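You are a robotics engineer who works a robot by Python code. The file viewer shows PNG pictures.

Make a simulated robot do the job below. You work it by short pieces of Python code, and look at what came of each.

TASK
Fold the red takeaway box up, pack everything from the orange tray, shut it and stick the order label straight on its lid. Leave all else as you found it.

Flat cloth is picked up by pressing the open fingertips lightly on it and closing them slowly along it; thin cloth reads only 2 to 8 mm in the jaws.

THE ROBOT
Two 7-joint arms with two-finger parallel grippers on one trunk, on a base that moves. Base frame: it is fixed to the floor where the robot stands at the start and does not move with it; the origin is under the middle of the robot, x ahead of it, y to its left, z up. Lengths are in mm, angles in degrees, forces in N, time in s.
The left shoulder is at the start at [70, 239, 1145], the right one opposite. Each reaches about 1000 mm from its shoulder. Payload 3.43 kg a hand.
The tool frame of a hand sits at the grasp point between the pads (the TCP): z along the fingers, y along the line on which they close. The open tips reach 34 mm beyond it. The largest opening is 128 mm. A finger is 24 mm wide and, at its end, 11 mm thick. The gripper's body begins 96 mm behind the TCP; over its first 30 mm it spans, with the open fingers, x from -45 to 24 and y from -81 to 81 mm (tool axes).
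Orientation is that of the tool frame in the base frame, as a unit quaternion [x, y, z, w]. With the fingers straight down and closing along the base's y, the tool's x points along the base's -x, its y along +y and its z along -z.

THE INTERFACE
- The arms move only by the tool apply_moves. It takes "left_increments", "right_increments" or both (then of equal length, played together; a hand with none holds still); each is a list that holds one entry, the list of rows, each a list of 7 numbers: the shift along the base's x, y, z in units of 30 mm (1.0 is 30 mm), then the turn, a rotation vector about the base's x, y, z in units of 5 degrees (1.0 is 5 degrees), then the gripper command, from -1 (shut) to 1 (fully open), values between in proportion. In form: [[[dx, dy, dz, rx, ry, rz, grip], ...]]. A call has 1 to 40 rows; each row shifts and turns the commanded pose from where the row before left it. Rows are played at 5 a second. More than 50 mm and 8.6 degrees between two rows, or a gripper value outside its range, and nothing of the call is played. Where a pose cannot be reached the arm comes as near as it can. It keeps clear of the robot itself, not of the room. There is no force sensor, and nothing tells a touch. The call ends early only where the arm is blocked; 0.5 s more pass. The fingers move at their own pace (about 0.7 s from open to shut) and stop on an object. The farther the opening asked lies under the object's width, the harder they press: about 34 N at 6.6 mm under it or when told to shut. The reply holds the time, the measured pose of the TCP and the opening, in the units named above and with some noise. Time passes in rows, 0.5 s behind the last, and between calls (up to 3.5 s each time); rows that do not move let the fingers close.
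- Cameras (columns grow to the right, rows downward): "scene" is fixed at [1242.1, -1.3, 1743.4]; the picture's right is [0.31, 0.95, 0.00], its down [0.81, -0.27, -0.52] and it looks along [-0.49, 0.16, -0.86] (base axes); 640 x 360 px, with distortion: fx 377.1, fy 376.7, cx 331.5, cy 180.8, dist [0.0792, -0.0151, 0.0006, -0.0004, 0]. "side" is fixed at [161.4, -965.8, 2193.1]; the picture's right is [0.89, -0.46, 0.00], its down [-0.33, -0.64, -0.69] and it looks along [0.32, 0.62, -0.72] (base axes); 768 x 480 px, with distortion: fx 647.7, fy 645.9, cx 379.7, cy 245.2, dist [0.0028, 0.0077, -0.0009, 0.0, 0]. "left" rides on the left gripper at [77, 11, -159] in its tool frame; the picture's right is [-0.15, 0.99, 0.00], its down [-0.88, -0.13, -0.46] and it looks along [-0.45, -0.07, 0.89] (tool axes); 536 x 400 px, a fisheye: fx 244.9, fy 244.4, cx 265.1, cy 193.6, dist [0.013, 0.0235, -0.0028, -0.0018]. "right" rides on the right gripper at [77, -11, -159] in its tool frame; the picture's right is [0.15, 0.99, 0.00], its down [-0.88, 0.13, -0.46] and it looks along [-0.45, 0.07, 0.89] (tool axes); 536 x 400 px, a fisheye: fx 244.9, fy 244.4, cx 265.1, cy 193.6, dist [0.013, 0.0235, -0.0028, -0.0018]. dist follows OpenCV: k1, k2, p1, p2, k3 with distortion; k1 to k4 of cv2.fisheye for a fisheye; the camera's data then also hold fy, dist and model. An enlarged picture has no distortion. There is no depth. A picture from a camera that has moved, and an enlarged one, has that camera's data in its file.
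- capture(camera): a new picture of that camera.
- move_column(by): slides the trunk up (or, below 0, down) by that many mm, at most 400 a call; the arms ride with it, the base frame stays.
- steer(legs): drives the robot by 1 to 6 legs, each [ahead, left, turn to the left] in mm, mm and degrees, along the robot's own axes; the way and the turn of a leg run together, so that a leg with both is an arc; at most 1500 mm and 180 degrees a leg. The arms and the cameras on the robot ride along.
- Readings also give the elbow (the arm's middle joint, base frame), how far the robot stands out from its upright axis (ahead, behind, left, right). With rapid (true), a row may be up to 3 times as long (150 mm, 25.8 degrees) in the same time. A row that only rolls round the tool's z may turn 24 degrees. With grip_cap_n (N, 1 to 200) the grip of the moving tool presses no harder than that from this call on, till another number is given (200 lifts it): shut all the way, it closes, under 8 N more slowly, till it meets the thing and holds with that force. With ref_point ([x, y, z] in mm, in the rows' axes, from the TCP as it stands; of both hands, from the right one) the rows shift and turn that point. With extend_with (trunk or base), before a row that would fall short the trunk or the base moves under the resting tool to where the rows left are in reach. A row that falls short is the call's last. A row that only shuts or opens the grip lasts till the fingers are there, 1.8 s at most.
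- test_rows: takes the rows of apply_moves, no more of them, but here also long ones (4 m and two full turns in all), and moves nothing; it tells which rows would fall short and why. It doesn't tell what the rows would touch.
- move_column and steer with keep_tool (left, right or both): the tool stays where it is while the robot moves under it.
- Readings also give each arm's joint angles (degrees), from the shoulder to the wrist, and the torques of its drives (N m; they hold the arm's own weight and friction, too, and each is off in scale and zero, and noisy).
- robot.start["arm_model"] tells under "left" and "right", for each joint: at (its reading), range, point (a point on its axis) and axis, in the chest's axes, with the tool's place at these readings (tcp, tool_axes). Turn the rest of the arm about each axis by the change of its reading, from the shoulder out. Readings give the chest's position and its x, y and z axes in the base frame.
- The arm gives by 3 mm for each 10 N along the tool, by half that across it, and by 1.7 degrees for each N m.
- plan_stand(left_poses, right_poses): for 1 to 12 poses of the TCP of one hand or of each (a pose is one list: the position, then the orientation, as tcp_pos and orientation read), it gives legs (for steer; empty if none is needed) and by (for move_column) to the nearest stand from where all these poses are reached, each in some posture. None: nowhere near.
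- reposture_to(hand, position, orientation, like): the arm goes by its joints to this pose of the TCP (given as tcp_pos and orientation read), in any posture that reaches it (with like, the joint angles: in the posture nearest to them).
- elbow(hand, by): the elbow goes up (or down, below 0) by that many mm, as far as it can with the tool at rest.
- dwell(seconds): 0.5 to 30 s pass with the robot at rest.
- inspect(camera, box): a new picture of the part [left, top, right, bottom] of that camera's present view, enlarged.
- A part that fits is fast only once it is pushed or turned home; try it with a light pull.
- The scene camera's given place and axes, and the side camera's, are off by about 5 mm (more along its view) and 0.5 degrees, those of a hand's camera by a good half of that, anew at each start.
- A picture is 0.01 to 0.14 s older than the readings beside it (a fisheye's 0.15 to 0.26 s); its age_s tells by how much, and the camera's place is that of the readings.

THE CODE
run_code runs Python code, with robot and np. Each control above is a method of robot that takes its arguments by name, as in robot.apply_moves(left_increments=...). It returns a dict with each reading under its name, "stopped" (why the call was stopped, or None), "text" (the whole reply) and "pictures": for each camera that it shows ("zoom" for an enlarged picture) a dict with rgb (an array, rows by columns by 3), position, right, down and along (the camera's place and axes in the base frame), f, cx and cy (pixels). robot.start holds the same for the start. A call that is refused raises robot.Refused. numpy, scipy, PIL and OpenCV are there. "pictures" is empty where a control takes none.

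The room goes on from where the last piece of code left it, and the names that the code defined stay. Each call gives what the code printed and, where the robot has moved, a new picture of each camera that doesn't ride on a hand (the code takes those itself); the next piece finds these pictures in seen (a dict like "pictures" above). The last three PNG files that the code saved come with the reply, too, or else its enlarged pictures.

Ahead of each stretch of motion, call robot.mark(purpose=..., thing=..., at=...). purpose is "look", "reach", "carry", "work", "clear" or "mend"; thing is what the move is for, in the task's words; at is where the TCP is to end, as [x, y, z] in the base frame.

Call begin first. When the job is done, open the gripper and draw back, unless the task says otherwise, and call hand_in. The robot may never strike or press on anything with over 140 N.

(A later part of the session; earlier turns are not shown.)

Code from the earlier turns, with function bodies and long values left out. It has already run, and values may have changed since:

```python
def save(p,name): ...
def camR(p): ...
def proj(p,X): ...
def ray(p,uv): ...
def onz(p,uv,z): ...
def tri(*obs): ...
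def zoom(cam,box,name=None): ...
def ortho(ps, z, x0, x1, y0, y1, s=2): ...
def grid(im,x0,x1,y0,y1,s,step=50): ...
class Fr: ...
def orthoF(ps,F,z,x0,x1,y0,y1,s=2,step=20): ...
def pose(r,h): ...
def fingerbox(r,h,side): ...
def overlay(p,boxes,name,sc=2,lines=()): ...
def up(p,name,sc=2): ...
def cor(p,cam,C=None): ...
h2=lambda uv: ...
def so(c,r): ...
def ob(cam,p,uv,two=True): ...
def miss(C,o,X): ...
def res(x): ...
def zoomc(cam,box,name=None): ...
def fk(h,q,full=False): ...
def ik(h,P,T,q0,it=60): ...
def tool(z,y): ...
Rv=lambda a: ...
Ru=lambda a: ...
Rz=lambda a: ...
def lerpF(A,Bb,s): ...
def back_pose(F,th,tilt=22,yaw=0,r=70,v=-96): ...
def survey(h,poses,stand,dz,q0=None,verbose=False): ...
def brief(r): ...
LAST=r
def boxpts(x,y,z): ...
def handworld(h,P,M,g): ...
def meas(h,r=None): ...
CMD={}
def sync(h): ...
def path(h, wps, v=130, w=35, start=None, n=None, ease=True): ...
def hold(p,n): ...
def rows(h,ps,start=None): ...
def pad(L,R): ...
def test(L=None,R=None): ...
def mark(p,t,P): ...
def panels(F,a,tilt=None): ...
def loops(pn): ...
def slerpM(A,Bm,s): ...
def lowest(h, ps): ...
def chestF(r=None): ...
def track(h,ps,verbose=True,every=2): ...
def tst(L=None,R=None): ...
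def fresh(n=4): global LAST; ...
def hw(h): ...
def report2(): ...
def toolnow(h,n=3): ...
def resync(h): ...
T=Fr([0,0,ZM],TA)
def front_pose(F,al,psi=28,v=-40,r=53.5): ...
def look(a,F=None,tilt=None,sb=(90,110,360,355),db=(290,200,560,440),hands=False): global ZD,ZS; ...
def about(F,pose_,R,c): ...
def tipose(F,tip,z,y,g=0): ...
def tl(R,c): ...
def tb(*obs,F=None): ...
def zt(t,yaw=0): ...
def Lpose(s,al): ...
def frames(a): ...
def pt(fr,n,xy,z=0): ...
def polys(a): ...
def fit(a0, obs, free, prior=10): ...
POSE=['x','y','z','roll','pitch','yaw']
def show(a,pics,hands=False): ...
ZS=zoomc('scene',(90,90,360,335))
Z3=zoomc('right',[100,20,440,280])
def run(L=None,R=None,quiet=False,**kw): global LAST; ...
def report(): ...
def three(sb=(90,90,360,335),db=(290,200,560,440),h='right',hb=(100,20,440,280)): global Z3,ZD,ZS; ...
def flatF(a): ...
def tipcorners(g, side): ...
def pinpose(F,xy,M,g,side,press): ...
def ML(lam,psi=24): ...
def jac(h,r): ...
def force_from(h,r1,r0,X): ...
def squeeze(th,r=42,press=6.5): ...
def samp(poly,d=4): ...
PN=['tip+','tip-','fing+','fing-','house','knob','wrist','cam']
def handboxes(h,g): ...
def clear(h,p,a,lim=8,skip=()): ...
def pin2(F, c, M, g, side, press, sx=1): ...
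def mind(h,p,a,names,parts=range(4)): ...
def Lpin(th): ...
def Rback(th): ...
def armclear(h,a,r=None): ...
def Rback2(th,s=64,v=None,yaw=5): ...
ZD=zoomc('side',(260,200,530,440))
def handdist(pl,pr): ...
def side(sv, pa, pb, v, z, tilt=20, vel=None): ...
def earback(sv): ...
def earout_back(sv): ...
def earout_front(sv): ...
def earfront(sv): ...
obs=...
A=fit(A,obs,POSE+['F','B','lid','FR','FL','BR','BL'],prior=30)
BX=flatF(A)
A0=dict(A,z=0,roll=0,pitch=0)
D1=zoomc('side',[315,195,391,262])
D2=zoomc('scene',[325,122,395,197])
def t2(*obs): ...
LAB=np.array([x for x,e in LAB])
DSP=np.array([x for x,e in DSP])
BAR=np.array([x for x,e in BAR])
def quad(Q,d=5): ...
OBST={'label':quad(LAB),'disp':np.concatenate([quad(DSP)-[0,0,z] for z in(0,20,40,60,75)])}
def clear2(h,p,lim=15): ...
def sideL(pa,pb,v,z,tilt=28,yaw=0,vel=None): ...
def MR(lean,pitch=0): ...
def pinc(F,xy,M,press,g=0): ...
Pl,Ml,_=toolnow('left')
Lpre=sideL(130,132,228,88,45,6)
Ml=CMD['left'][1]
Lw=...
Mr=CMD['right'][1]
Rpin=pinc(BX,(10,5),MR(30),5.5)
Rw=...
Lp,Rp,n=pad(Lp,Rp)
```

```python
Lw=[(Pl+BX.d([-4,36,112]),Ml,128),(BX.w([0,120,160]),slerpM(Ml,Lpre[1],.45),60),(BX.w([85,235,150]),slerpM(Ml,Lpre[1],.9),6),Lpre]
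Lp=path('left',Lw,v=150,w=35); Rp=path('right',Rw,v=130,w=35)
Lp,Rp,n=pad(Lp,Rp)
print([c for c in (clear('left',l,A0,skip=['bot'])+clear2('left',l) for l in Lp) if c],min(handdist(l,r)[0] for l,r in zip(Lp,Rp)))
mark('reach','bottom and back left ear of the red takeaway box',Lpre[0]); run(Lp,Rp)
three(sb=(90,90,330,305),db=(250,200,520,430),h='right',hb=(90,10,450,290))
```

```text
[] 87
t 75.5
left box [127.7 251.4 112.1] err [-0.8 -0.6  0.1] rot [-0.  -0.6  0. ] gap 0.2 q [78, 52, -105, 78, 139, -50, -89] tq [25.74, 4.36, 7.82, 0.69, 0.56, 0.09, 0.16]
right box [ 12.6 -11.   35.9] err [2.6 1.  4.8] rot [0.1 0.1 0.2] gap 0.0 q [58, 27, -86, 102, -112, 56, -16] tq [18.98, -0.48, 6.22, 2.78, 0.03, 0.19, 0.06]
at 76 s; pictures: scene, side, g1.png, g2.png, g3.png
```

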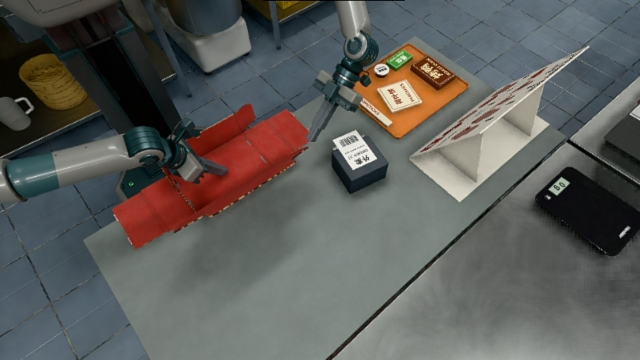

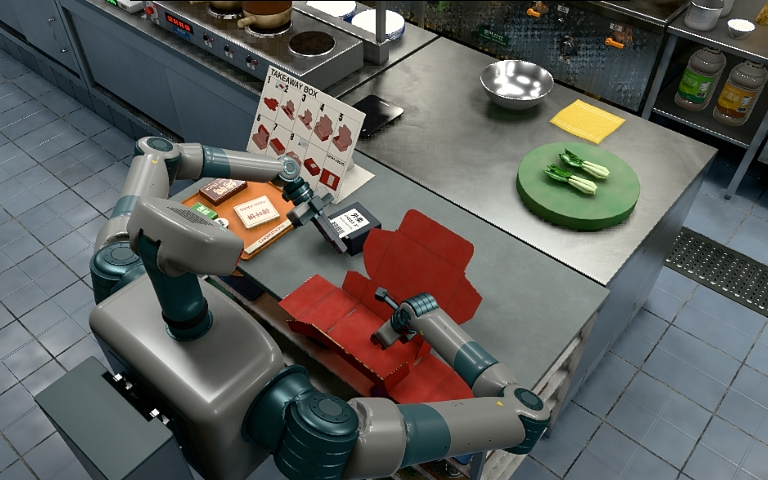

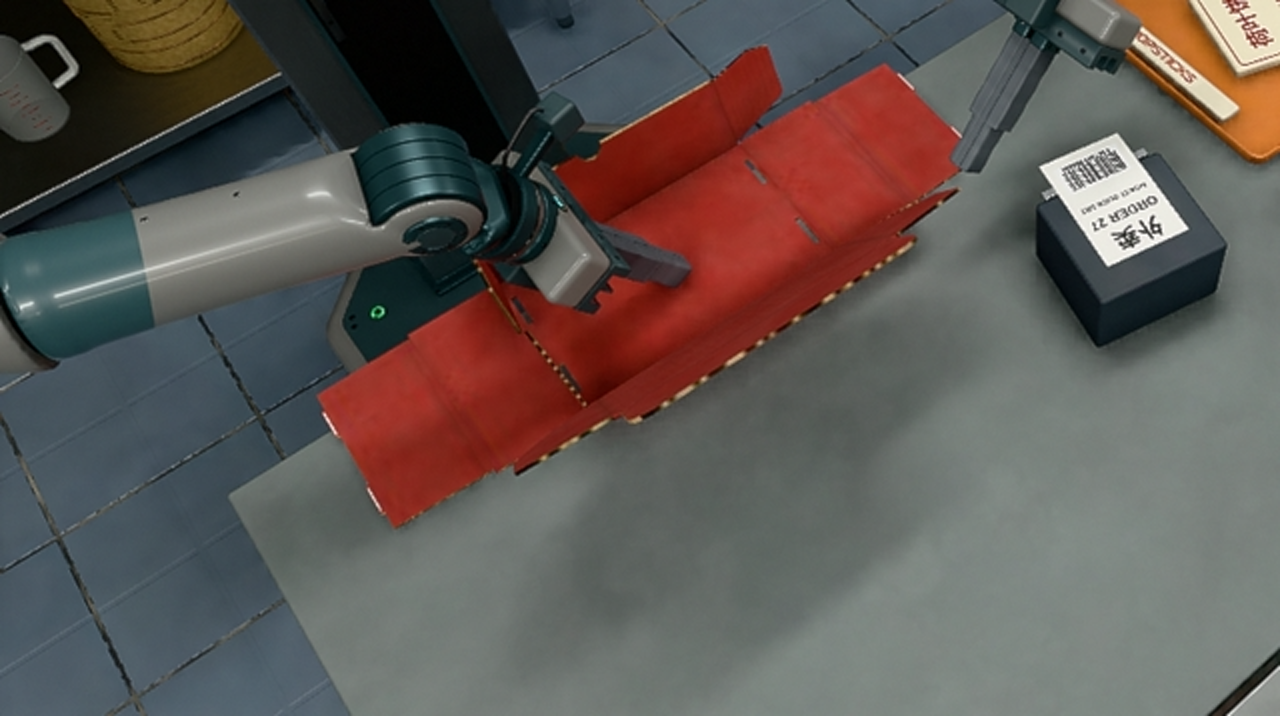

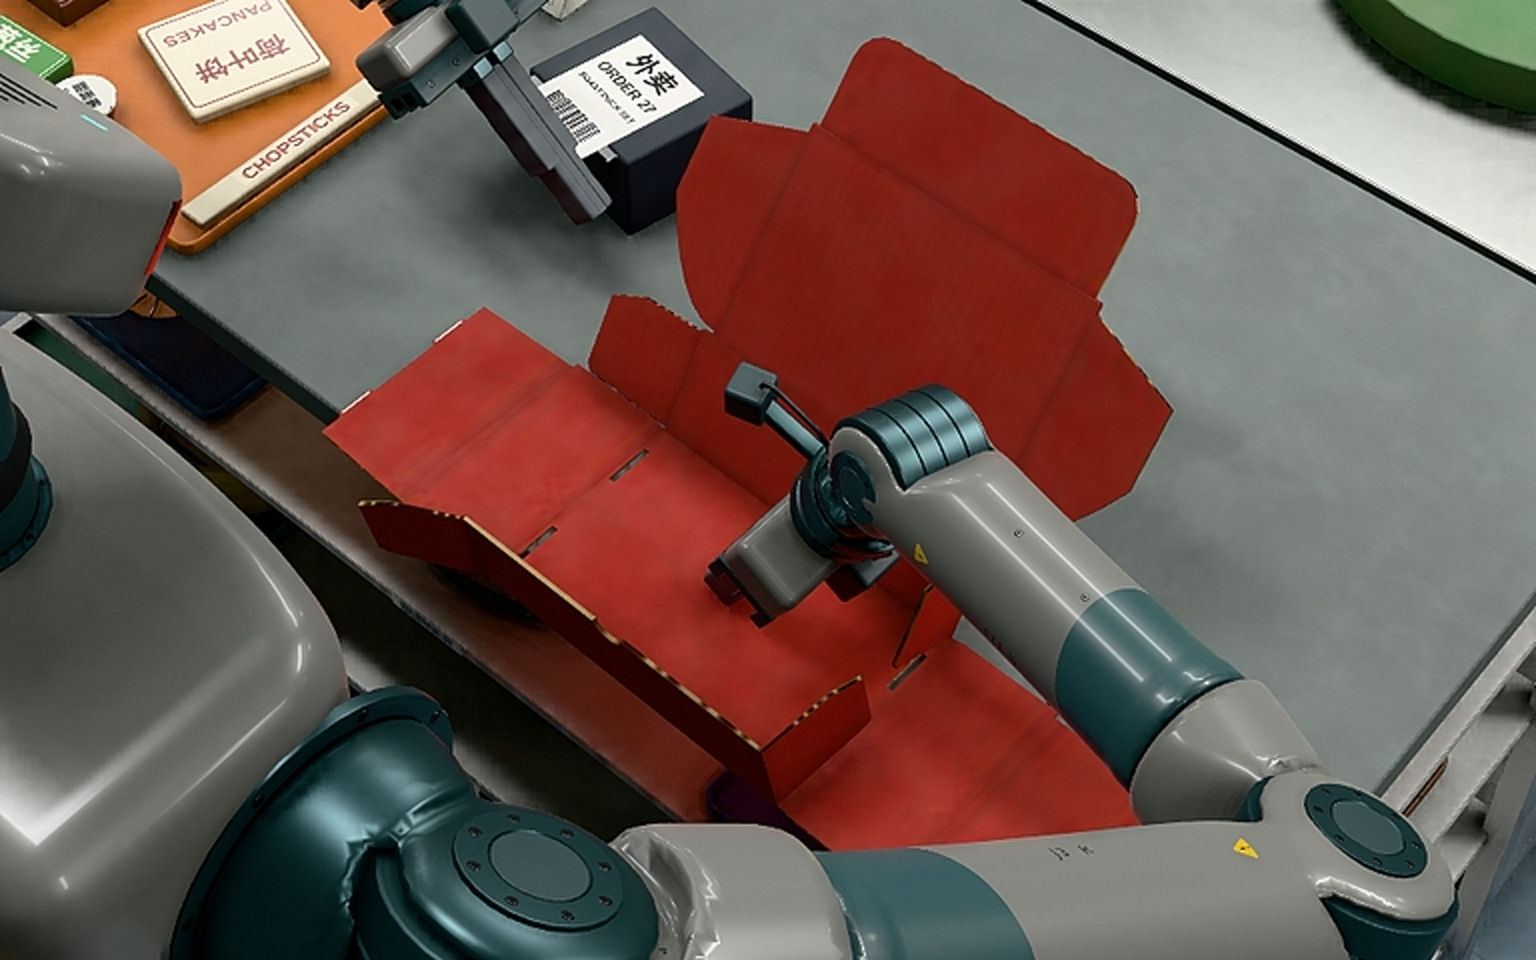

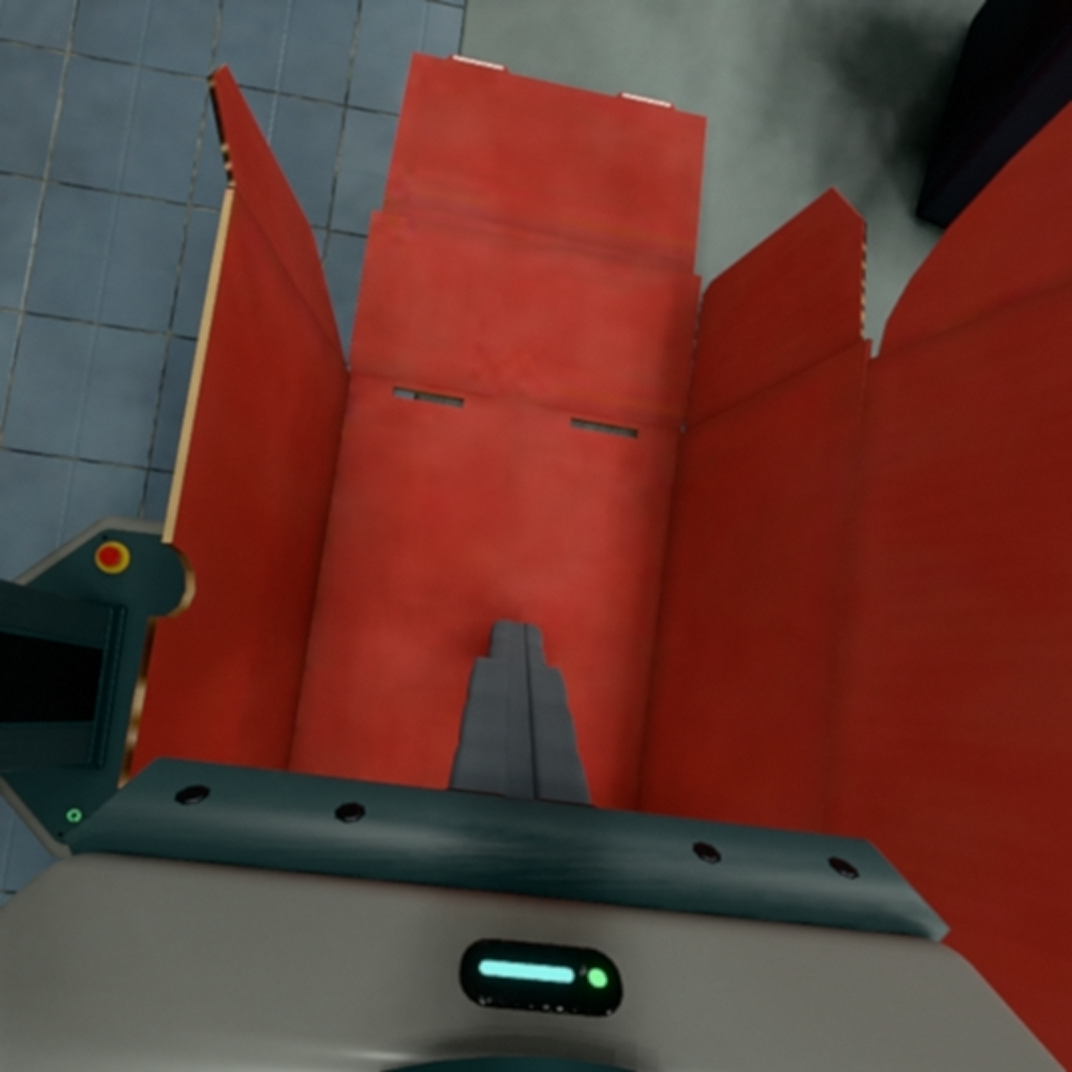

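```python
resync('left')
a=[sideL(128,132,174,32,45,6),sideL(76,132,171,32,43,6),sideL(53,130,152,32,38,3),sideL(51,130,115,32,30),sideL(52,130,82,30,27),sideL(53,126,68,28,26.5)]
sq=[sideL(55,104,68,27,26.5,vel=35),sideL(58,88,68,26,26.5,vel=25),sideL(61,81,68,26,26.5,vel=20)]
Lb=path('left',a+sq,v=85); Lb+=hold(Lb[-1],2)
out=[sideL(54,108,74,28,27,vel=50),sideL(50,122,112,31,29),sideL(40,100,160,32,31)]
fa=[sideL(-30,-20,210,30,31,vel=150),sideL(-134,-138,211,26,30,vel=150),sideL(-138,-144,176,24,30),sideL(-78,-120,171,26,29),sideL(-53,-106,152,27,28),sideL(-51,-106,115,28,28),sideL(-52,-106,78,28,28),sideL(-53,-102,65,28,28)]
fsq=[sideL(-57,-88,65,27,28,vel=28),sideL(-60,-81,65,27,28,vel=20)]
Lf=path('left',out+fa+fsq,v=85,start=Lb[-1]); Lf+=hold(Lf[-1],2)
for i,p in enumerate(Lb): print(i,clear('left',p,A0),clear2('left',p))
print('upright',clear('left',Lb[-1],dict(A0,B=89),skip=['BL']))
for i,p in enumerate(Lf): print(i,np.round(BX.l(p[0]+34*p[1][:,2])),clear('left',p,dict(A0,BL=86)),clear2('left',p))
print(min(handdist(l,CMD['right'])[0] for l in Lb+Lf),tst(Lb+Lf))
```

```text
0  
1  
2  
3 tip-/BL 6 
4 tip-/BL 2 
5 tip-/BL -7 
6  
7  
8  
9  
10  
11 fing+/lidL 5 
12 fing+/B 6, fing+/BL 7, fing+/lid 6, fing+/lidL -0, house/lidL 2 
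13 tip+/B -0, fing+/B -5, fing+/BL -6, fing+/lid 1, fing+/lidL -1, house/lidL 2 
14 tip+/B -6, fing+/B -10, fing+/BL -9, fing+/lid 4, fing+/lidL 6, house/lidL 5 
15 tip+/B -5, fing+/B -3, fing+/BL -2, house/lidL 8 
16 tip+/B -2, fing+/B 1, fing+/BL 2 
17 tip+/B -2, fing+/B 1, fing+/BL 2 
18 tip+/B -2, fing+/B 1, fing+/BL 2 
upright tip+/B -0, fing+/B -0, knob/lidL -3
0 [76. 69. 27.] tip+/B -5, fing+/B -6, tip+/BL 8, fing+/BL -9, fing-/BL -9, house/lidL 6 
1 [82. 77. 28.] tip+/B -2, fing+/B -6, tip+/BL 5, tip-/BL 3, fing+/BL -6, fing-/BL -9, tip+/lid 8, fing+/lid 4, fing+/lidL 2 
2 [85. 94. 30.] tip+/B 1, fing+/B 2, tip+/BL 1, tip-/BL -6, fing+/BL 2, fing-/BL -1, fing+/lidL 7 
3 [ 86. 112.  31.] tip-/BL -7 
4 [ 85. 129.  32.] tip-/BL -2 
5 [ 80. 146.  32.]  
6 [ 70. 160.  32.]  
7 [ 52. 173.  32.]  
8 [ 25. 188.  31.]  
9 [ -5. 202.  31.]  
10 [-34. 213.  30.]  
11 [-69. 219.  29.]  
12 [-105.  221.   28.]  
13 [-131.  216.   26.]  
14 [-139.  203.   25.]  
15 [-142.  182.   24.]  
16 [-138.  175.   24.] tip+/FL 4 
17 [-121.  174.   25.] tip+/FL -3 
18 [-102.  172.   26.] tip-/FL 4 
19 [-87. 163.  27.] tip-/FL -7, fing-/FL 3 
20 [-79. 150.  27.] tip-/FL -6, fing-/FL -6 
21 [-78. 133.  28.] tip-/FL -4, fing-/FL -10 
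22 [-79. 116.  28.] tip-/FL 4, fing-/FL -10 
23 [-79.  99.  28.] fing-/FL -8 
24 [-79.  82.  28.] fing-/FL -6 
25 [-78.  65.  28.] fing-/FL -6 
26 [-72.  65.  27.] tip-/F 0, fing-/F -2, fing-/FL -9 
27 [-70.  65.  27.] tip-/F -6, fing-/F -8, fing-/FL -9 
28 [-70.  65.  27.] tip-/F -6, fing-/F -8, fing-/FL -9 
29 [-70.  65.  27.] tip-/F -6, fing-/F -8, fing-/FL -9 
60 every row is in reach
at 76 s; pictures: scene, side
```

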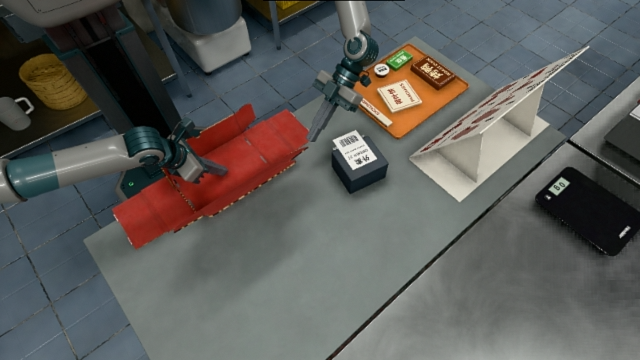

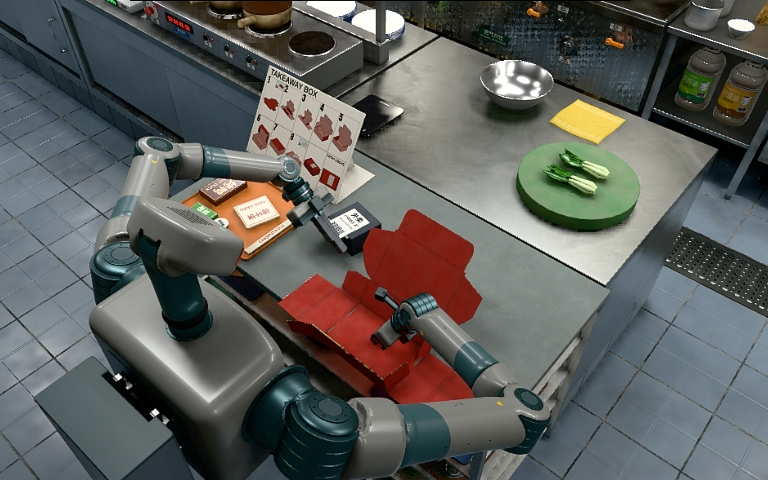

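```python
a=[sideL(128,132,174,32,45,6),sideL(76,132,171,32,43,6),sideL(53,130,152,32,38,3),sideL(51,130,115,31,29),sideL(52,130,88,29,26.5),sideL(53,124,75,27,26.5)]
sq=[sideL(56,104,74,26,26.5,vel=35),sideL(60,88,74,26,26.5,vel=25),sideL(63,81,74,26,26.5,vel=20)]
Lb=path('left',a+sq,v=85); Lb+=hold(Lb[-1],2)
out=[sideL(56,108,80,27,27,vel=50),sideL(50,122,114,30,29),sideL(40,100,160,32,31)]
Lo=path('left',out,v=110,start=Lb[-1])
mark('work','back left ear of the red takeaway box',Lb[-1][0]); run(Lb+Lo)
three(sb=(90,90,330,305),db=(250,200,520,430),h='right',hb=(90,10,450,290))
```

```text
t 82.0
left box [ 70.4 189.6  49. ] err [ 0.4  0.5 -0.5] rot [-0.3  0.1  0.3] gap 59.6 q [54, 50, -82, 76, 140, -55, -100] tq [23.42, 8.97, 7.61, 2.12, 0.69, -0.08, 0.16]
right box [ 12.9 -10.7  35.6] err [2.9 1.3 4.5] rot [0.  0.2 0.2] gap 0.0 q [58, 27, -86, 102, -112, 56, -16] tq [19.08, 0.4, 6.43, 2.28, -0.15, 0.23, 0.04]
at 82 s; pictures: scene, side, g1.png, g2.png, g3.png
```

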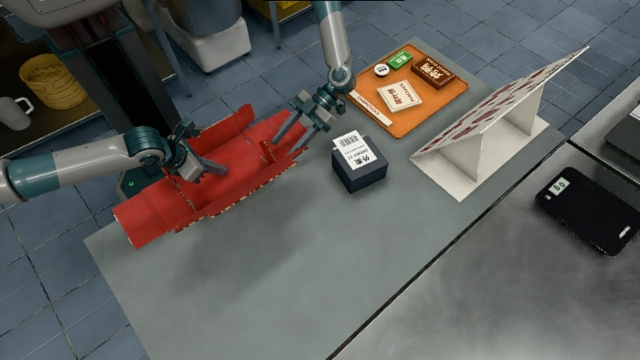

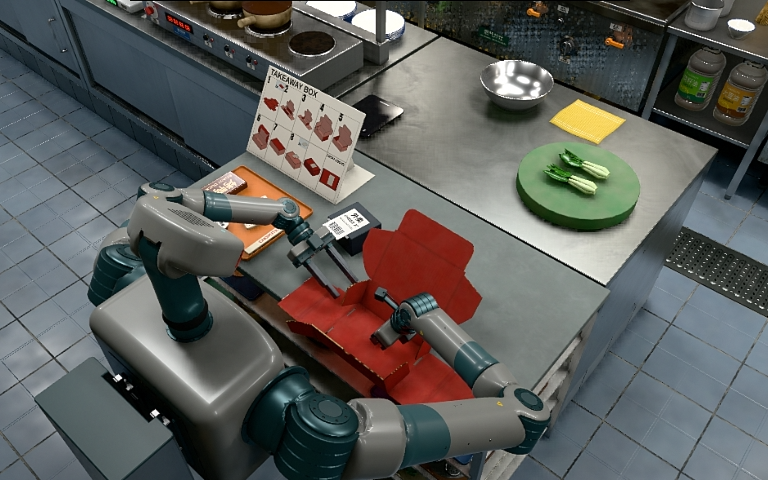

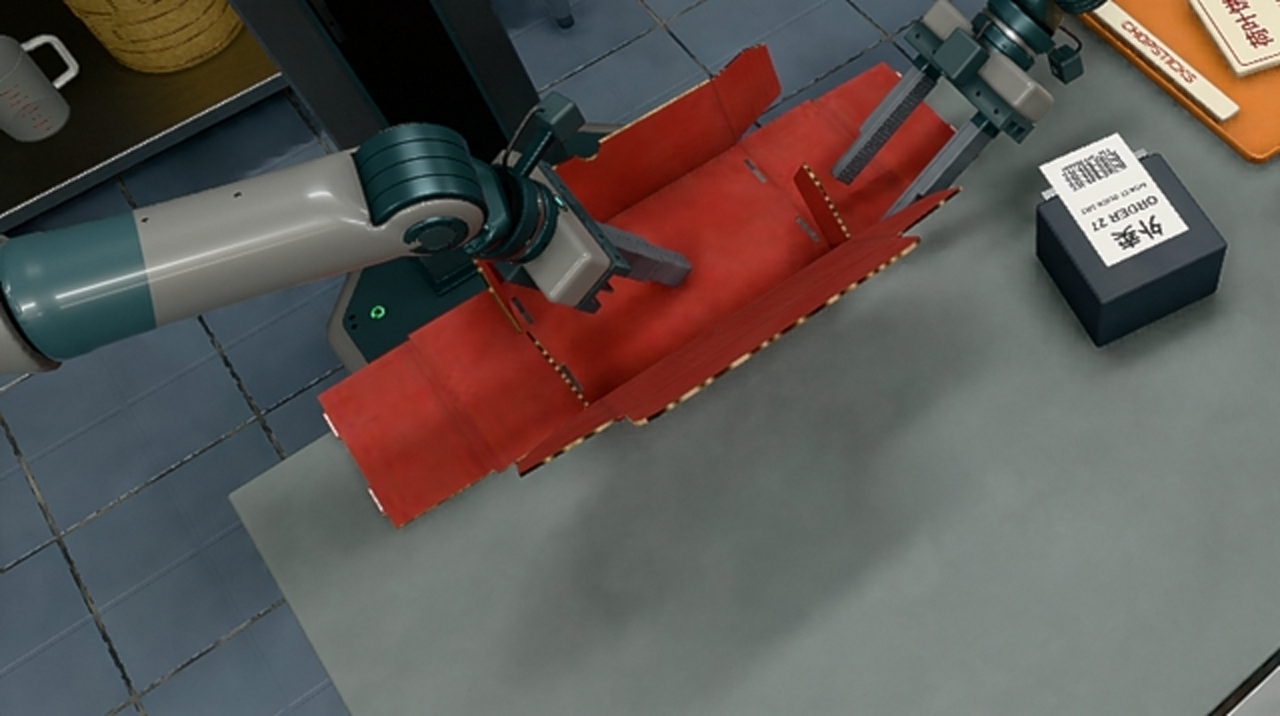

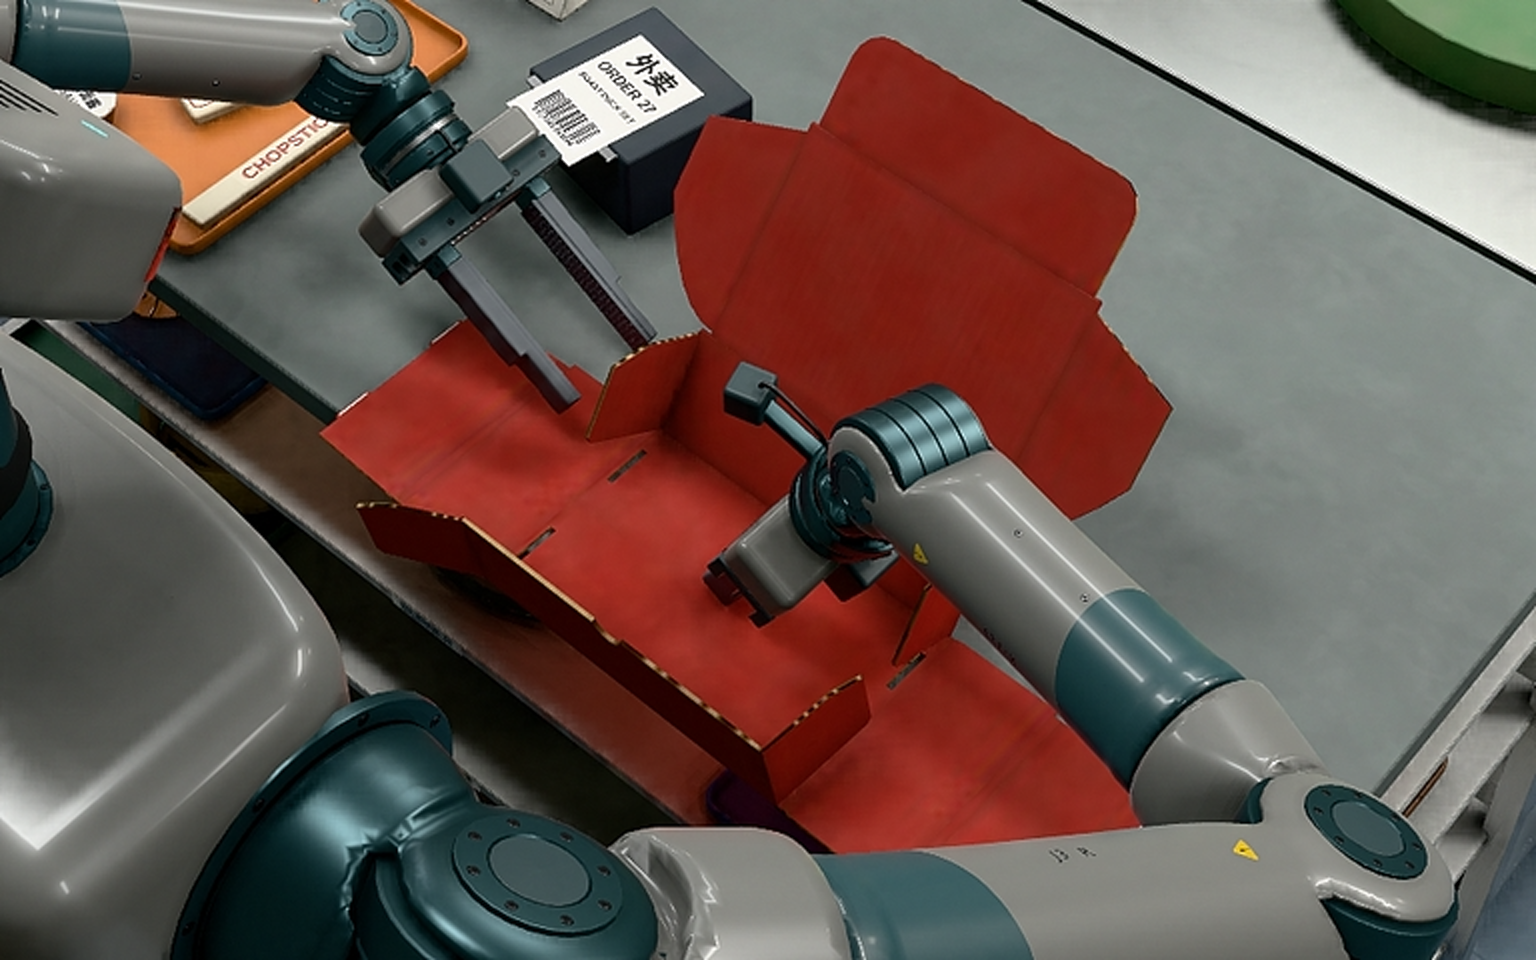

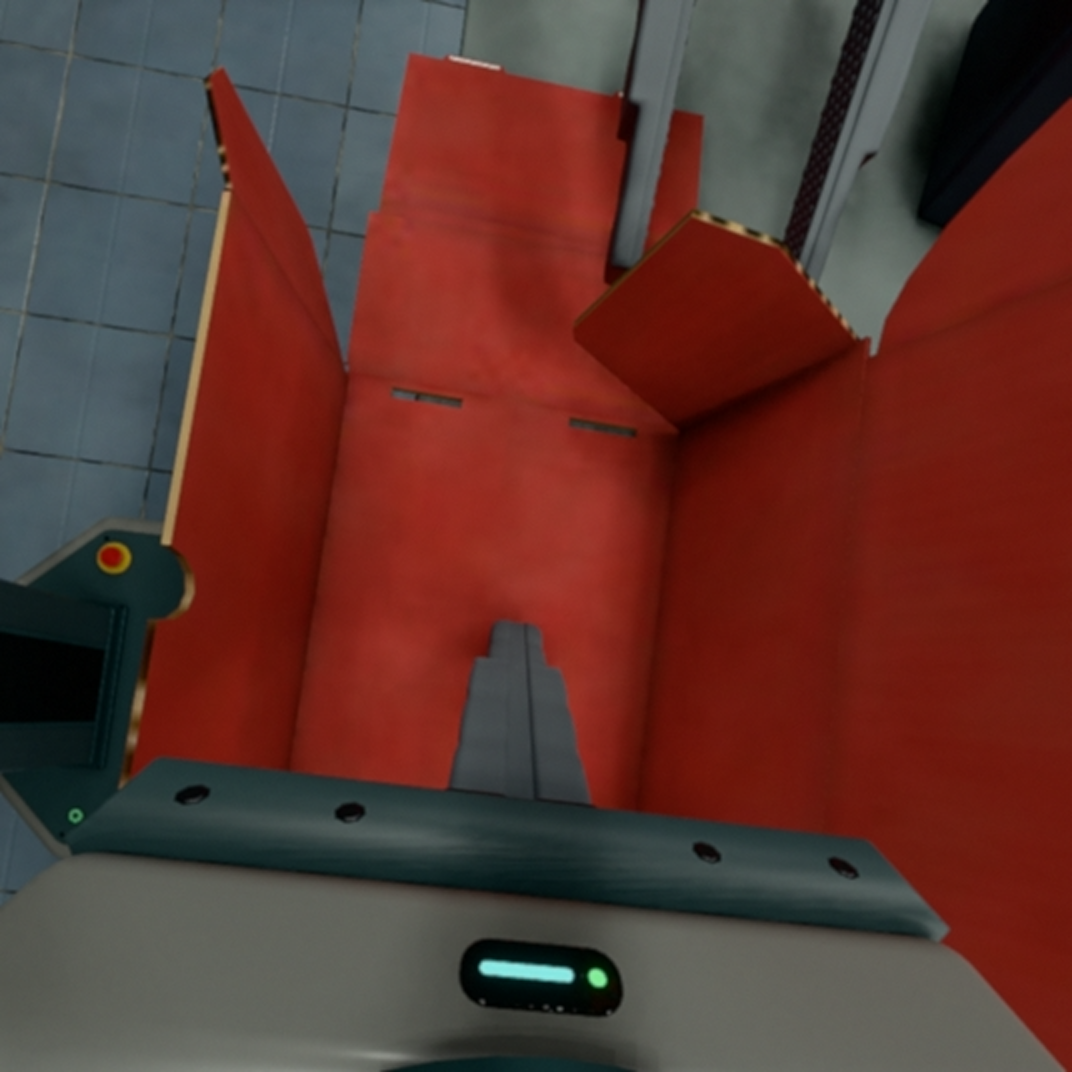

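```python
obs=[(ZS,'lidL',(123.5,69.2,0),(959,189)),(ZS,'lidR',(123.5,69.2,0),(520,476)),(ZD,'lidR',(123.5,69.2,1),(1171,408)),(ZD,'lidL',(123.5,69.2,1),(708,116)),(ZD,'lid',(0,111.2,1),(714,332)),(Z3,'lid',(0,111.2,1),(875,356)),
(ZS,'iL',(-73,76.2),(883,62)),(ZD,'iL',(-73,76.2),(319,433)),(ZS,'iR',(-73,76.2),(318,398)),(ZS,'iR',(73,76.2),(398,528)),(Z3,'iL',(-73,76.2),(409,54)),(Z3,'iL',(73,76.2),(704,116)),
(ZS,'bot',(-41.8,-116.8),(522,311)),(ZS,'bot',(-41.8,116.8),(755,171)),(ZS,'bot',(41.8,116.8),(806,229)),(ZD,'bot',(41.8,116.8),(628,466)),(Z3,'bot',(41.8,116.8),(603,428)),(Z3,'bot',(-41.8,116.8),(427,397)),
(ZS,'FL',(60,74.6),(765,45)),(ZD,'FL',(60,74.6),(357,506)),(ZD,'F',(78.2,120.3,0),(464,518)),(Z3,'F',(78.2,120.3,0),(226,190)),(ZD,'F',(78.2,-120.3,0),(763,749)),(ZD,'FR',(60,74.6,0),(861,678)),
(ZD,'BL',(60,74.6,0),(612,369)),(ZS,'BL',(60,74.6,0),(804,166)),(Z3,'BL',(60,74.6,0),(694,212)),(Z3,'BL',(7.5,74.6,0),(574,327)),(ZD,'BL',(7.5,74.6,0),(588,435))]
A.update(BL=76)
A=fit(A,obs,POSE+['F','B','lid','FR','FL','BL'],prior=30); BX=flatF(A); A0=dict(A,z=0,roll=0,pitch=0)
```

```text
{'x': 504.0, 'y': -314.2, 'F': 79.3, 'B': 59.8, 'z': -0.3, 'roll': -0.2, 'pitch': -0.3, 'yaw': -1.3, 'lid': -9.1, 'oL': 0.7, 'oR': 0.3, 'BR': 86.3, 'lidR': 1.0, 'FL': -23.4, 'FR': 83.5, 'BL': 84.9, 'lidL': 2.7}
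miss [2.1 0.8 0.8 0.7 3.6 4.4 0.8 1.2 1.1 2.6 1.8 1.7 0.4 0.6 1.3 1.  0.3 1.2 0.1 0.8 1.1 1.2 0.9 1.  1.  1.9 0.4 1.2 2.4]
at 82 s; pictures: none, as the robot has not moved
```

```python
fa=[sideL(-30,-20,208,30,31,vel=150),sideL(-136,-140,211,26,30,vel=150),sideL(-141,-147,176,24,30),sideL(-78,-120,171,26,29),sideL(-53,-104,152,27,28),sideL(-51,-101,115,27,28),sideL(-52,-94,82,27,28),sideL(-54,-90,65,27,28)]
fsq=[sideL(-58,-84,64,27,28,vel=25),sideL(-62,-80,64,27,28,vel=18)]
Lf=path('left',fa+fsq,v=85); Lf+=hold(Lf[-1],2)
Lo=path('left',[sideL(-56,-88,72,28,28,vel=50),sideL(-52,-92,110,32,30),sideL(-50,-90,150,50,36)],v=110,start=Lf[-1])
for i,p in enumerate(Lf[:13]): print(i,np.round(BX.l(p[0]+34*p[1][:,2])),clear('left',p,A0),clear2('left',p))
assert not any(clear('left',p,A0,lim=5) for p in Lf[:9])
mark('work','front left ear of the red takeaway box',Lf[-1][0]); run(Lf+Lo)
three(sb=(90,90,330,305),db=(250,200,520,430),h='right',hb=(90,10,450,290))
```

```text
0 [ 59. 168.  32.]  
1 [ 34. 183.  31.]  
2 [  8. 195.  31.]  
3 [-19. 206.  30.]  
4 [-49. 215.  29.]  
5 [-85. 220.  28.]  
6 [-119.  219.   27.]  
7 [-137.  212.   26.]  
8 [-142.  195.   25.]  
9 [-145.  178.   24.]  
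10 [-137.  175.   24.] tip+/FL -0 
11 [-118.  174.   25.] tip+/FL 1 
12 [-100.  171.   26.] tip-/FL 1 
t 88.5
left box [-68.2 178.6  70.7] err [1.8 1.1 0.7] rot [-0.1  0.1  0.4] gap 40.3 q [55, 65, -92, 108, 128, -37, -87] tq [17.36, 10.78, 7.29, 3.66, 0.58, 0.02, 0.08]
right box [ 13.9 -11.1  35.6] err [3.1 1.2 4.5] rot [-0.2  0.   0.4] gap 0.0 q [58, 27, -86, 102, -112, 56, -16] tq [19.13, 0.2, 6.56, 2.65, -0.05, 0.19, 0.07]
at 89 s; pictures: scene, side, g1.png, g2.png, g3.png
```

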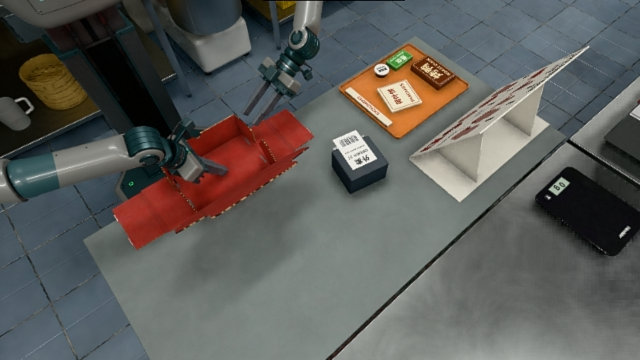

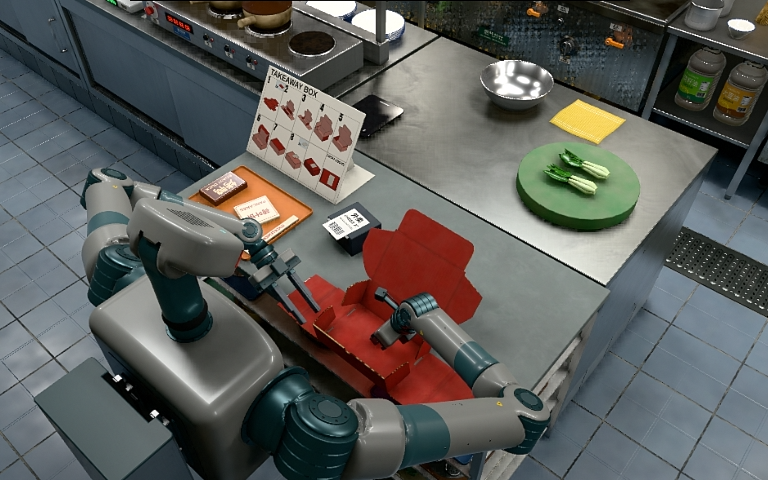

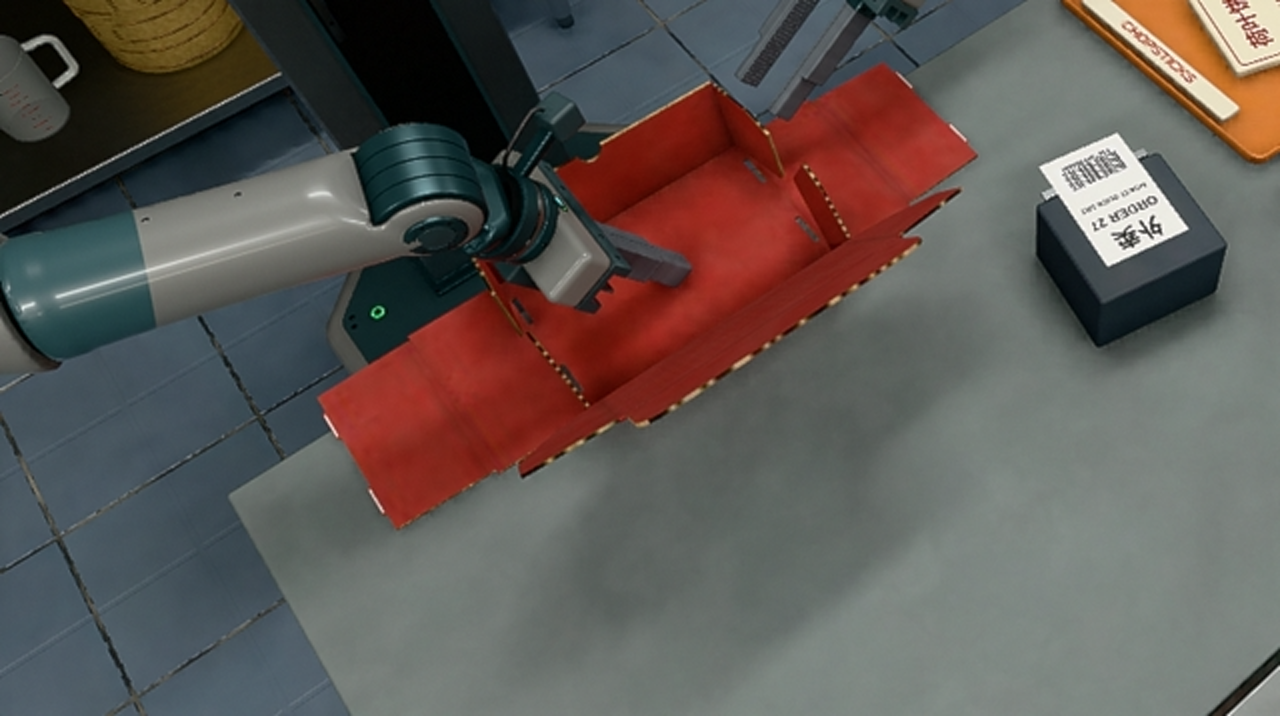

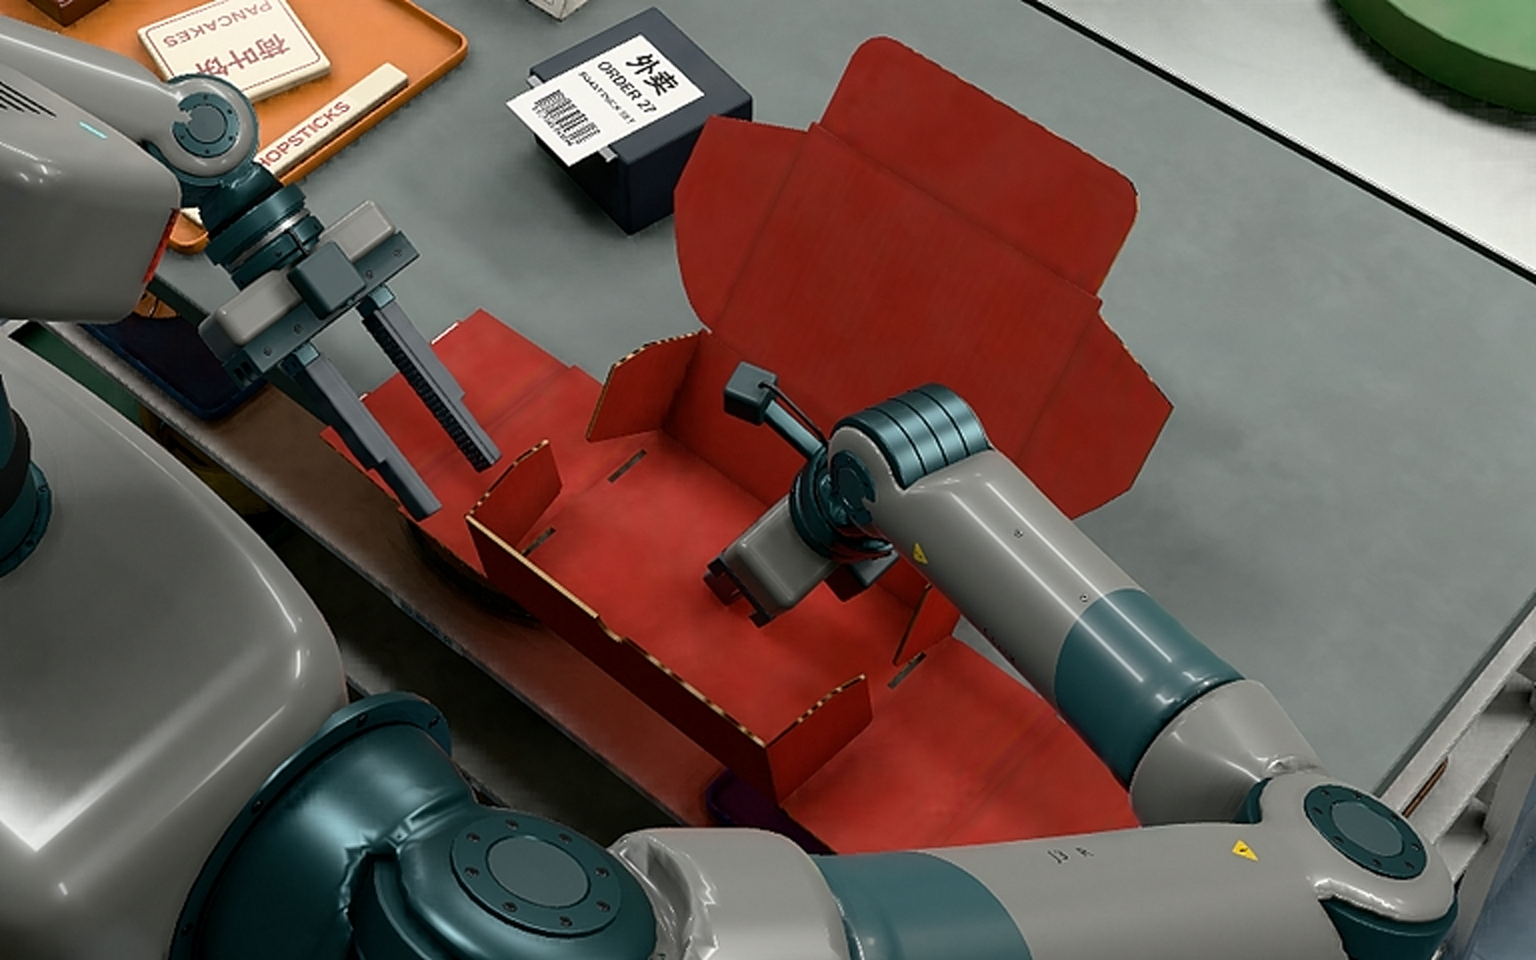

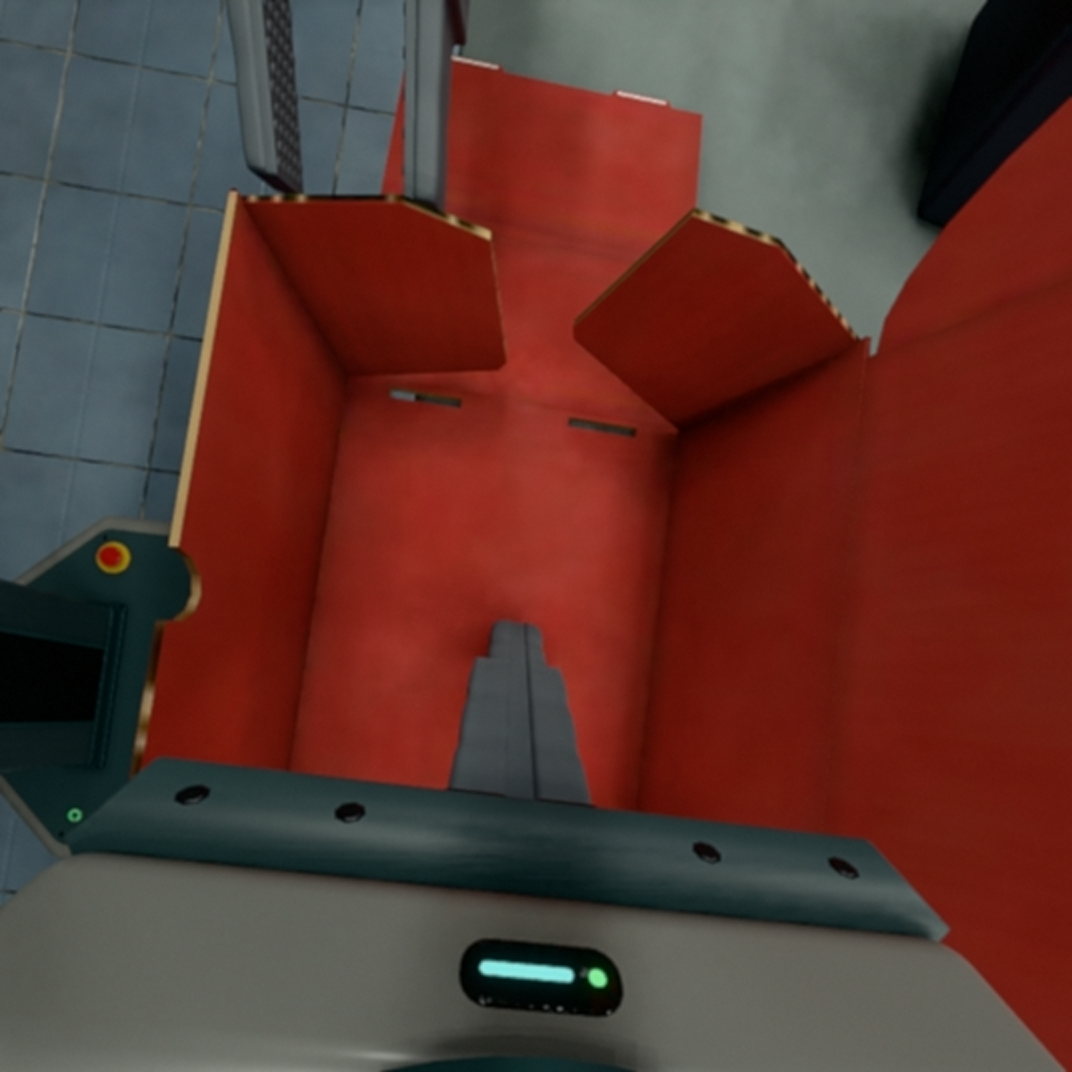

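```python
obs=[(ZS,'lidL',(123.5,69.2,0),(960,189)),(ZS,'lidR',(123.5,69.2,0),(521,477)),(ZD,'lidR',(123.5,69.2,1),(1173,407)),(ZD,'lidL',(123.5,69.2,1),(708,116)),(ZD,'lid',(0,111.2,1),(714,332)),
(ZS,'iL',(-73,76.2),(882,62)),(ZS,'iL',(73,76.2),(977,155)),(ZD,'iL',(73,76.2),(481,309)),(ZS,'iR',(-73,76.2),(318,398)),(ZS,'iR',(73,76.2),(398,529)),(Z3,'iL',(73,76.2),(703,114)),
(ZS,'bot',(-41.8,-116.8),(522,311)),(ZS,'bot',(-41.8,116.8),(755,171)),(ZS,'bot',(41.8,116.8),(806,229)),(ZD,'bot',(41.8,116.8),(628,466)),(Z3,'bot',(41.8,116.8),(602,428)),(Z3,'bot',(-41.8,116.8),(426,398)),(ZD,'bot',(41.8,-116.8),(907,671)),
(ZS,'FL',(60,74.6,0),(770,134)),(ZD,'FL',(60,74.6,0),(547,440)),(Z3,'FL',(60,74.6,0),(491,233)),(ZD,'F',(78.2,120.3,0),(467,517)),(Z3,'F',(78.2,120.3,0),(233,191)),(ZD,'F',(78.2,-120.3,0),(766,746)),(ZD,'FR',(60,74.6,0),(863,676)),
(ZD,'BL',(60,74.6,0),(612,369)),(ZS,'BL',(60,74.6,0),(804,166)),(Z3,'BL',(60,74.6,0),(694,212)),(Z3,'BL',(7.5,74.6,0),(574,327)),(ZD,'BL',(7.5,74.6,0),(588,435))]
A.update(FL=85,z=0,roll=0,pitch=0)
A=fit(A,obs,['x','y','yaw','F','B','lid','FR','FL','BL'],prior=30); BX=flatF(A); A0=dict(A)
resync('left')
def Mstd(pitch): return Rv(-pitch)@tool([0,0,-1],[0,1,0])   # pitch>0: fingers point forward
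def earpose(th,g,up=0,press=0):
    # grip in the upright state, turned about the back hinge to wall angle th
    M=Mstd(19); p=np.array([30,120.3,26.])-M[:,2]*(34+up); hc=np.array([78.7,0,0]); R=Rv(90-th)
    return (BX.w(R@(p-hc)+hc-[0,0,press]),BX.R@R@M,g)
print(Mstd(19))
G0=earpose(A['B'],34); Ml=CMD['left'][1]
Lp=path('left',[(BX.w([-30,185,150]),slerpM(Ml,G0[1],.45),36),(earpose(A['B'],34,75)[0]+BX.d([0,8,0]),slerpM(Ml,G0[1],.95),36),(earpose(A['B'],34,30)[0]+BX.d([0,3,0]),G0[1],34,100),(G0[0],G0[1],26,70)],v=140,w=40)
Lu=path('left',[earpose(t,0) for t in(70,80,91.5)]+[earpose(91.5,0,press=5)+(20,)],v=50,w=22,start=earpose(A['B'],0))
for i,p in enumerate(Lp): print(i,clear('left',p,A0),clear2('left',p),handdist(p,CMD['right'])[0])
print(clear('left',Lu[-1],dict(A0,B=91.5,BL=90)),handdist(Lu[-1],CMD['right']),clear('right',CMD['right'],dict(A0,B=91.5,BL=90),lim=15),armclear('right',dict(A0,B=91.5)),tst(Lp+Lu))
```

```text
{'x': 503.9, 'y': -314.6, 'F': 81.1, 'B': 60.0, 'z': 0.0, 'roll': 0.0, 'pitch': 0.0, 'yaw': -1.3, 'lid': -9.0, 'oL': 0.7, 'oR': 0.3, 'BR': 86.3, 'lidR': 1.0, 'FL': 83.4, 'FR': 84.8, 'BL': 84.7, 'lidL': 2.7}
miss [1.2 0.4 0.7 1.3 3.6 1.  0.7 0.4 1.4 2.2 2.2 0.8 0.6 0.8 1.  0.5 0.3 0.7 1.3 0.5 0.8 1.  2.2 0.9 1.1 1.4 2.  0.4 1.4 2.3]
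[[-0.9  0.   0.3]
 [ 0.   1.   0. ]
 [-0.3  0.  -0.9]]
0   150
1   162
2   173
3   179
4   178
5   172
6   168
7   158
8   147
9   130
10   115
11   107
12   97
13   91
14   81
15   73
16   72
17 tip+/BL 6  71
18 tip+/BL 5, fing+/BL 5  70
tip+/BL -1, tip-/BL -1, fing+/BL -1, fing-/BL -1 (58, 'house', 'cam') tip+/bot -4, tip-/bot -4, house/lid 2, house/lidR 9, tip+/table -3, tip-/table -3 {'lid': 48, 'tuck': 49, 'lidL': 214, 'lidR': 46} every row is in reach
at 89 s; pictures: scene, side
```

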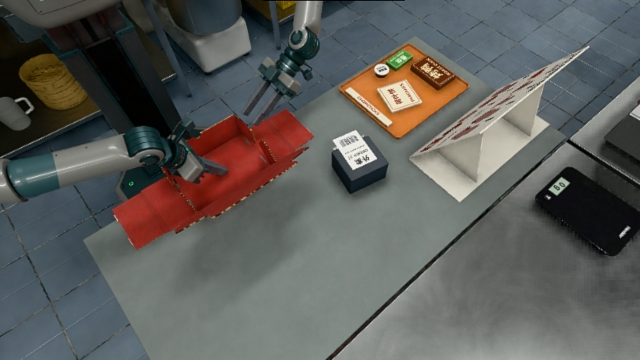

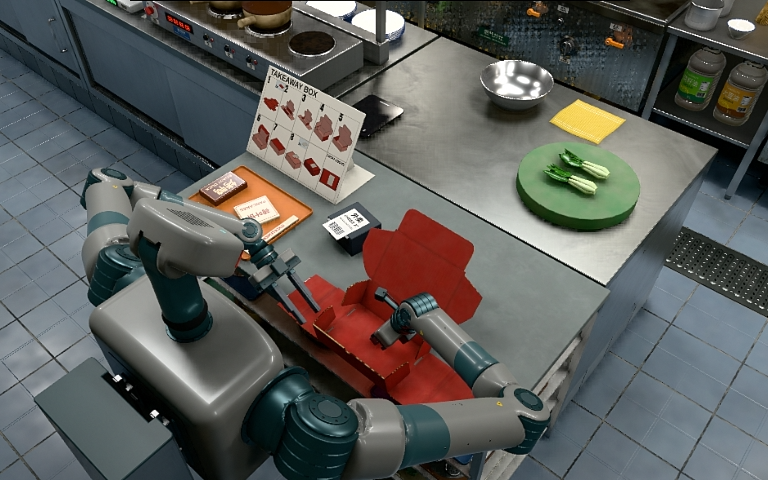

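```python
mark('reach','back left ear of the red takeaway box',G0[0]); run(Lp+[(G0[0],G0[1],0)],quiet=True)
print('gap',LAST['left_finger_gap']); assert 1<LAST['left_finger_gap']<5
mark('work','back wall of the red takeaway box',Lu[-1][0]); run(Lu)
three(sb=(90,90,330,305),db=(250,200,520,430),h='right',hb=(90,10,450,290))
```

```text
gap 2.1
t 95.6
left box [ 15.9 118.4  55.9] err [-1.6 -1.9  4.3] rot [0.2 0.1 0.3] gap 2.1 q [80, 36, -117, 120, 43, -69, 99] tq [22.03, -1.2, 6.13, 2.79, -0.14, 1.28, -0.15]
right box [ 13.5 -10.6  35.6] err [2.7 1.3 4.5] rot [-0.   0.2  0.5] gap 0.0 q [58, 27, -87, 101, -112, 55, -16] tq [18.99, -0.18, 6.99, 1.89, -0.15, 0.15, -0.01]
at 96 s; pictures: scene, side, g1.png, g2.png, g3.png
```

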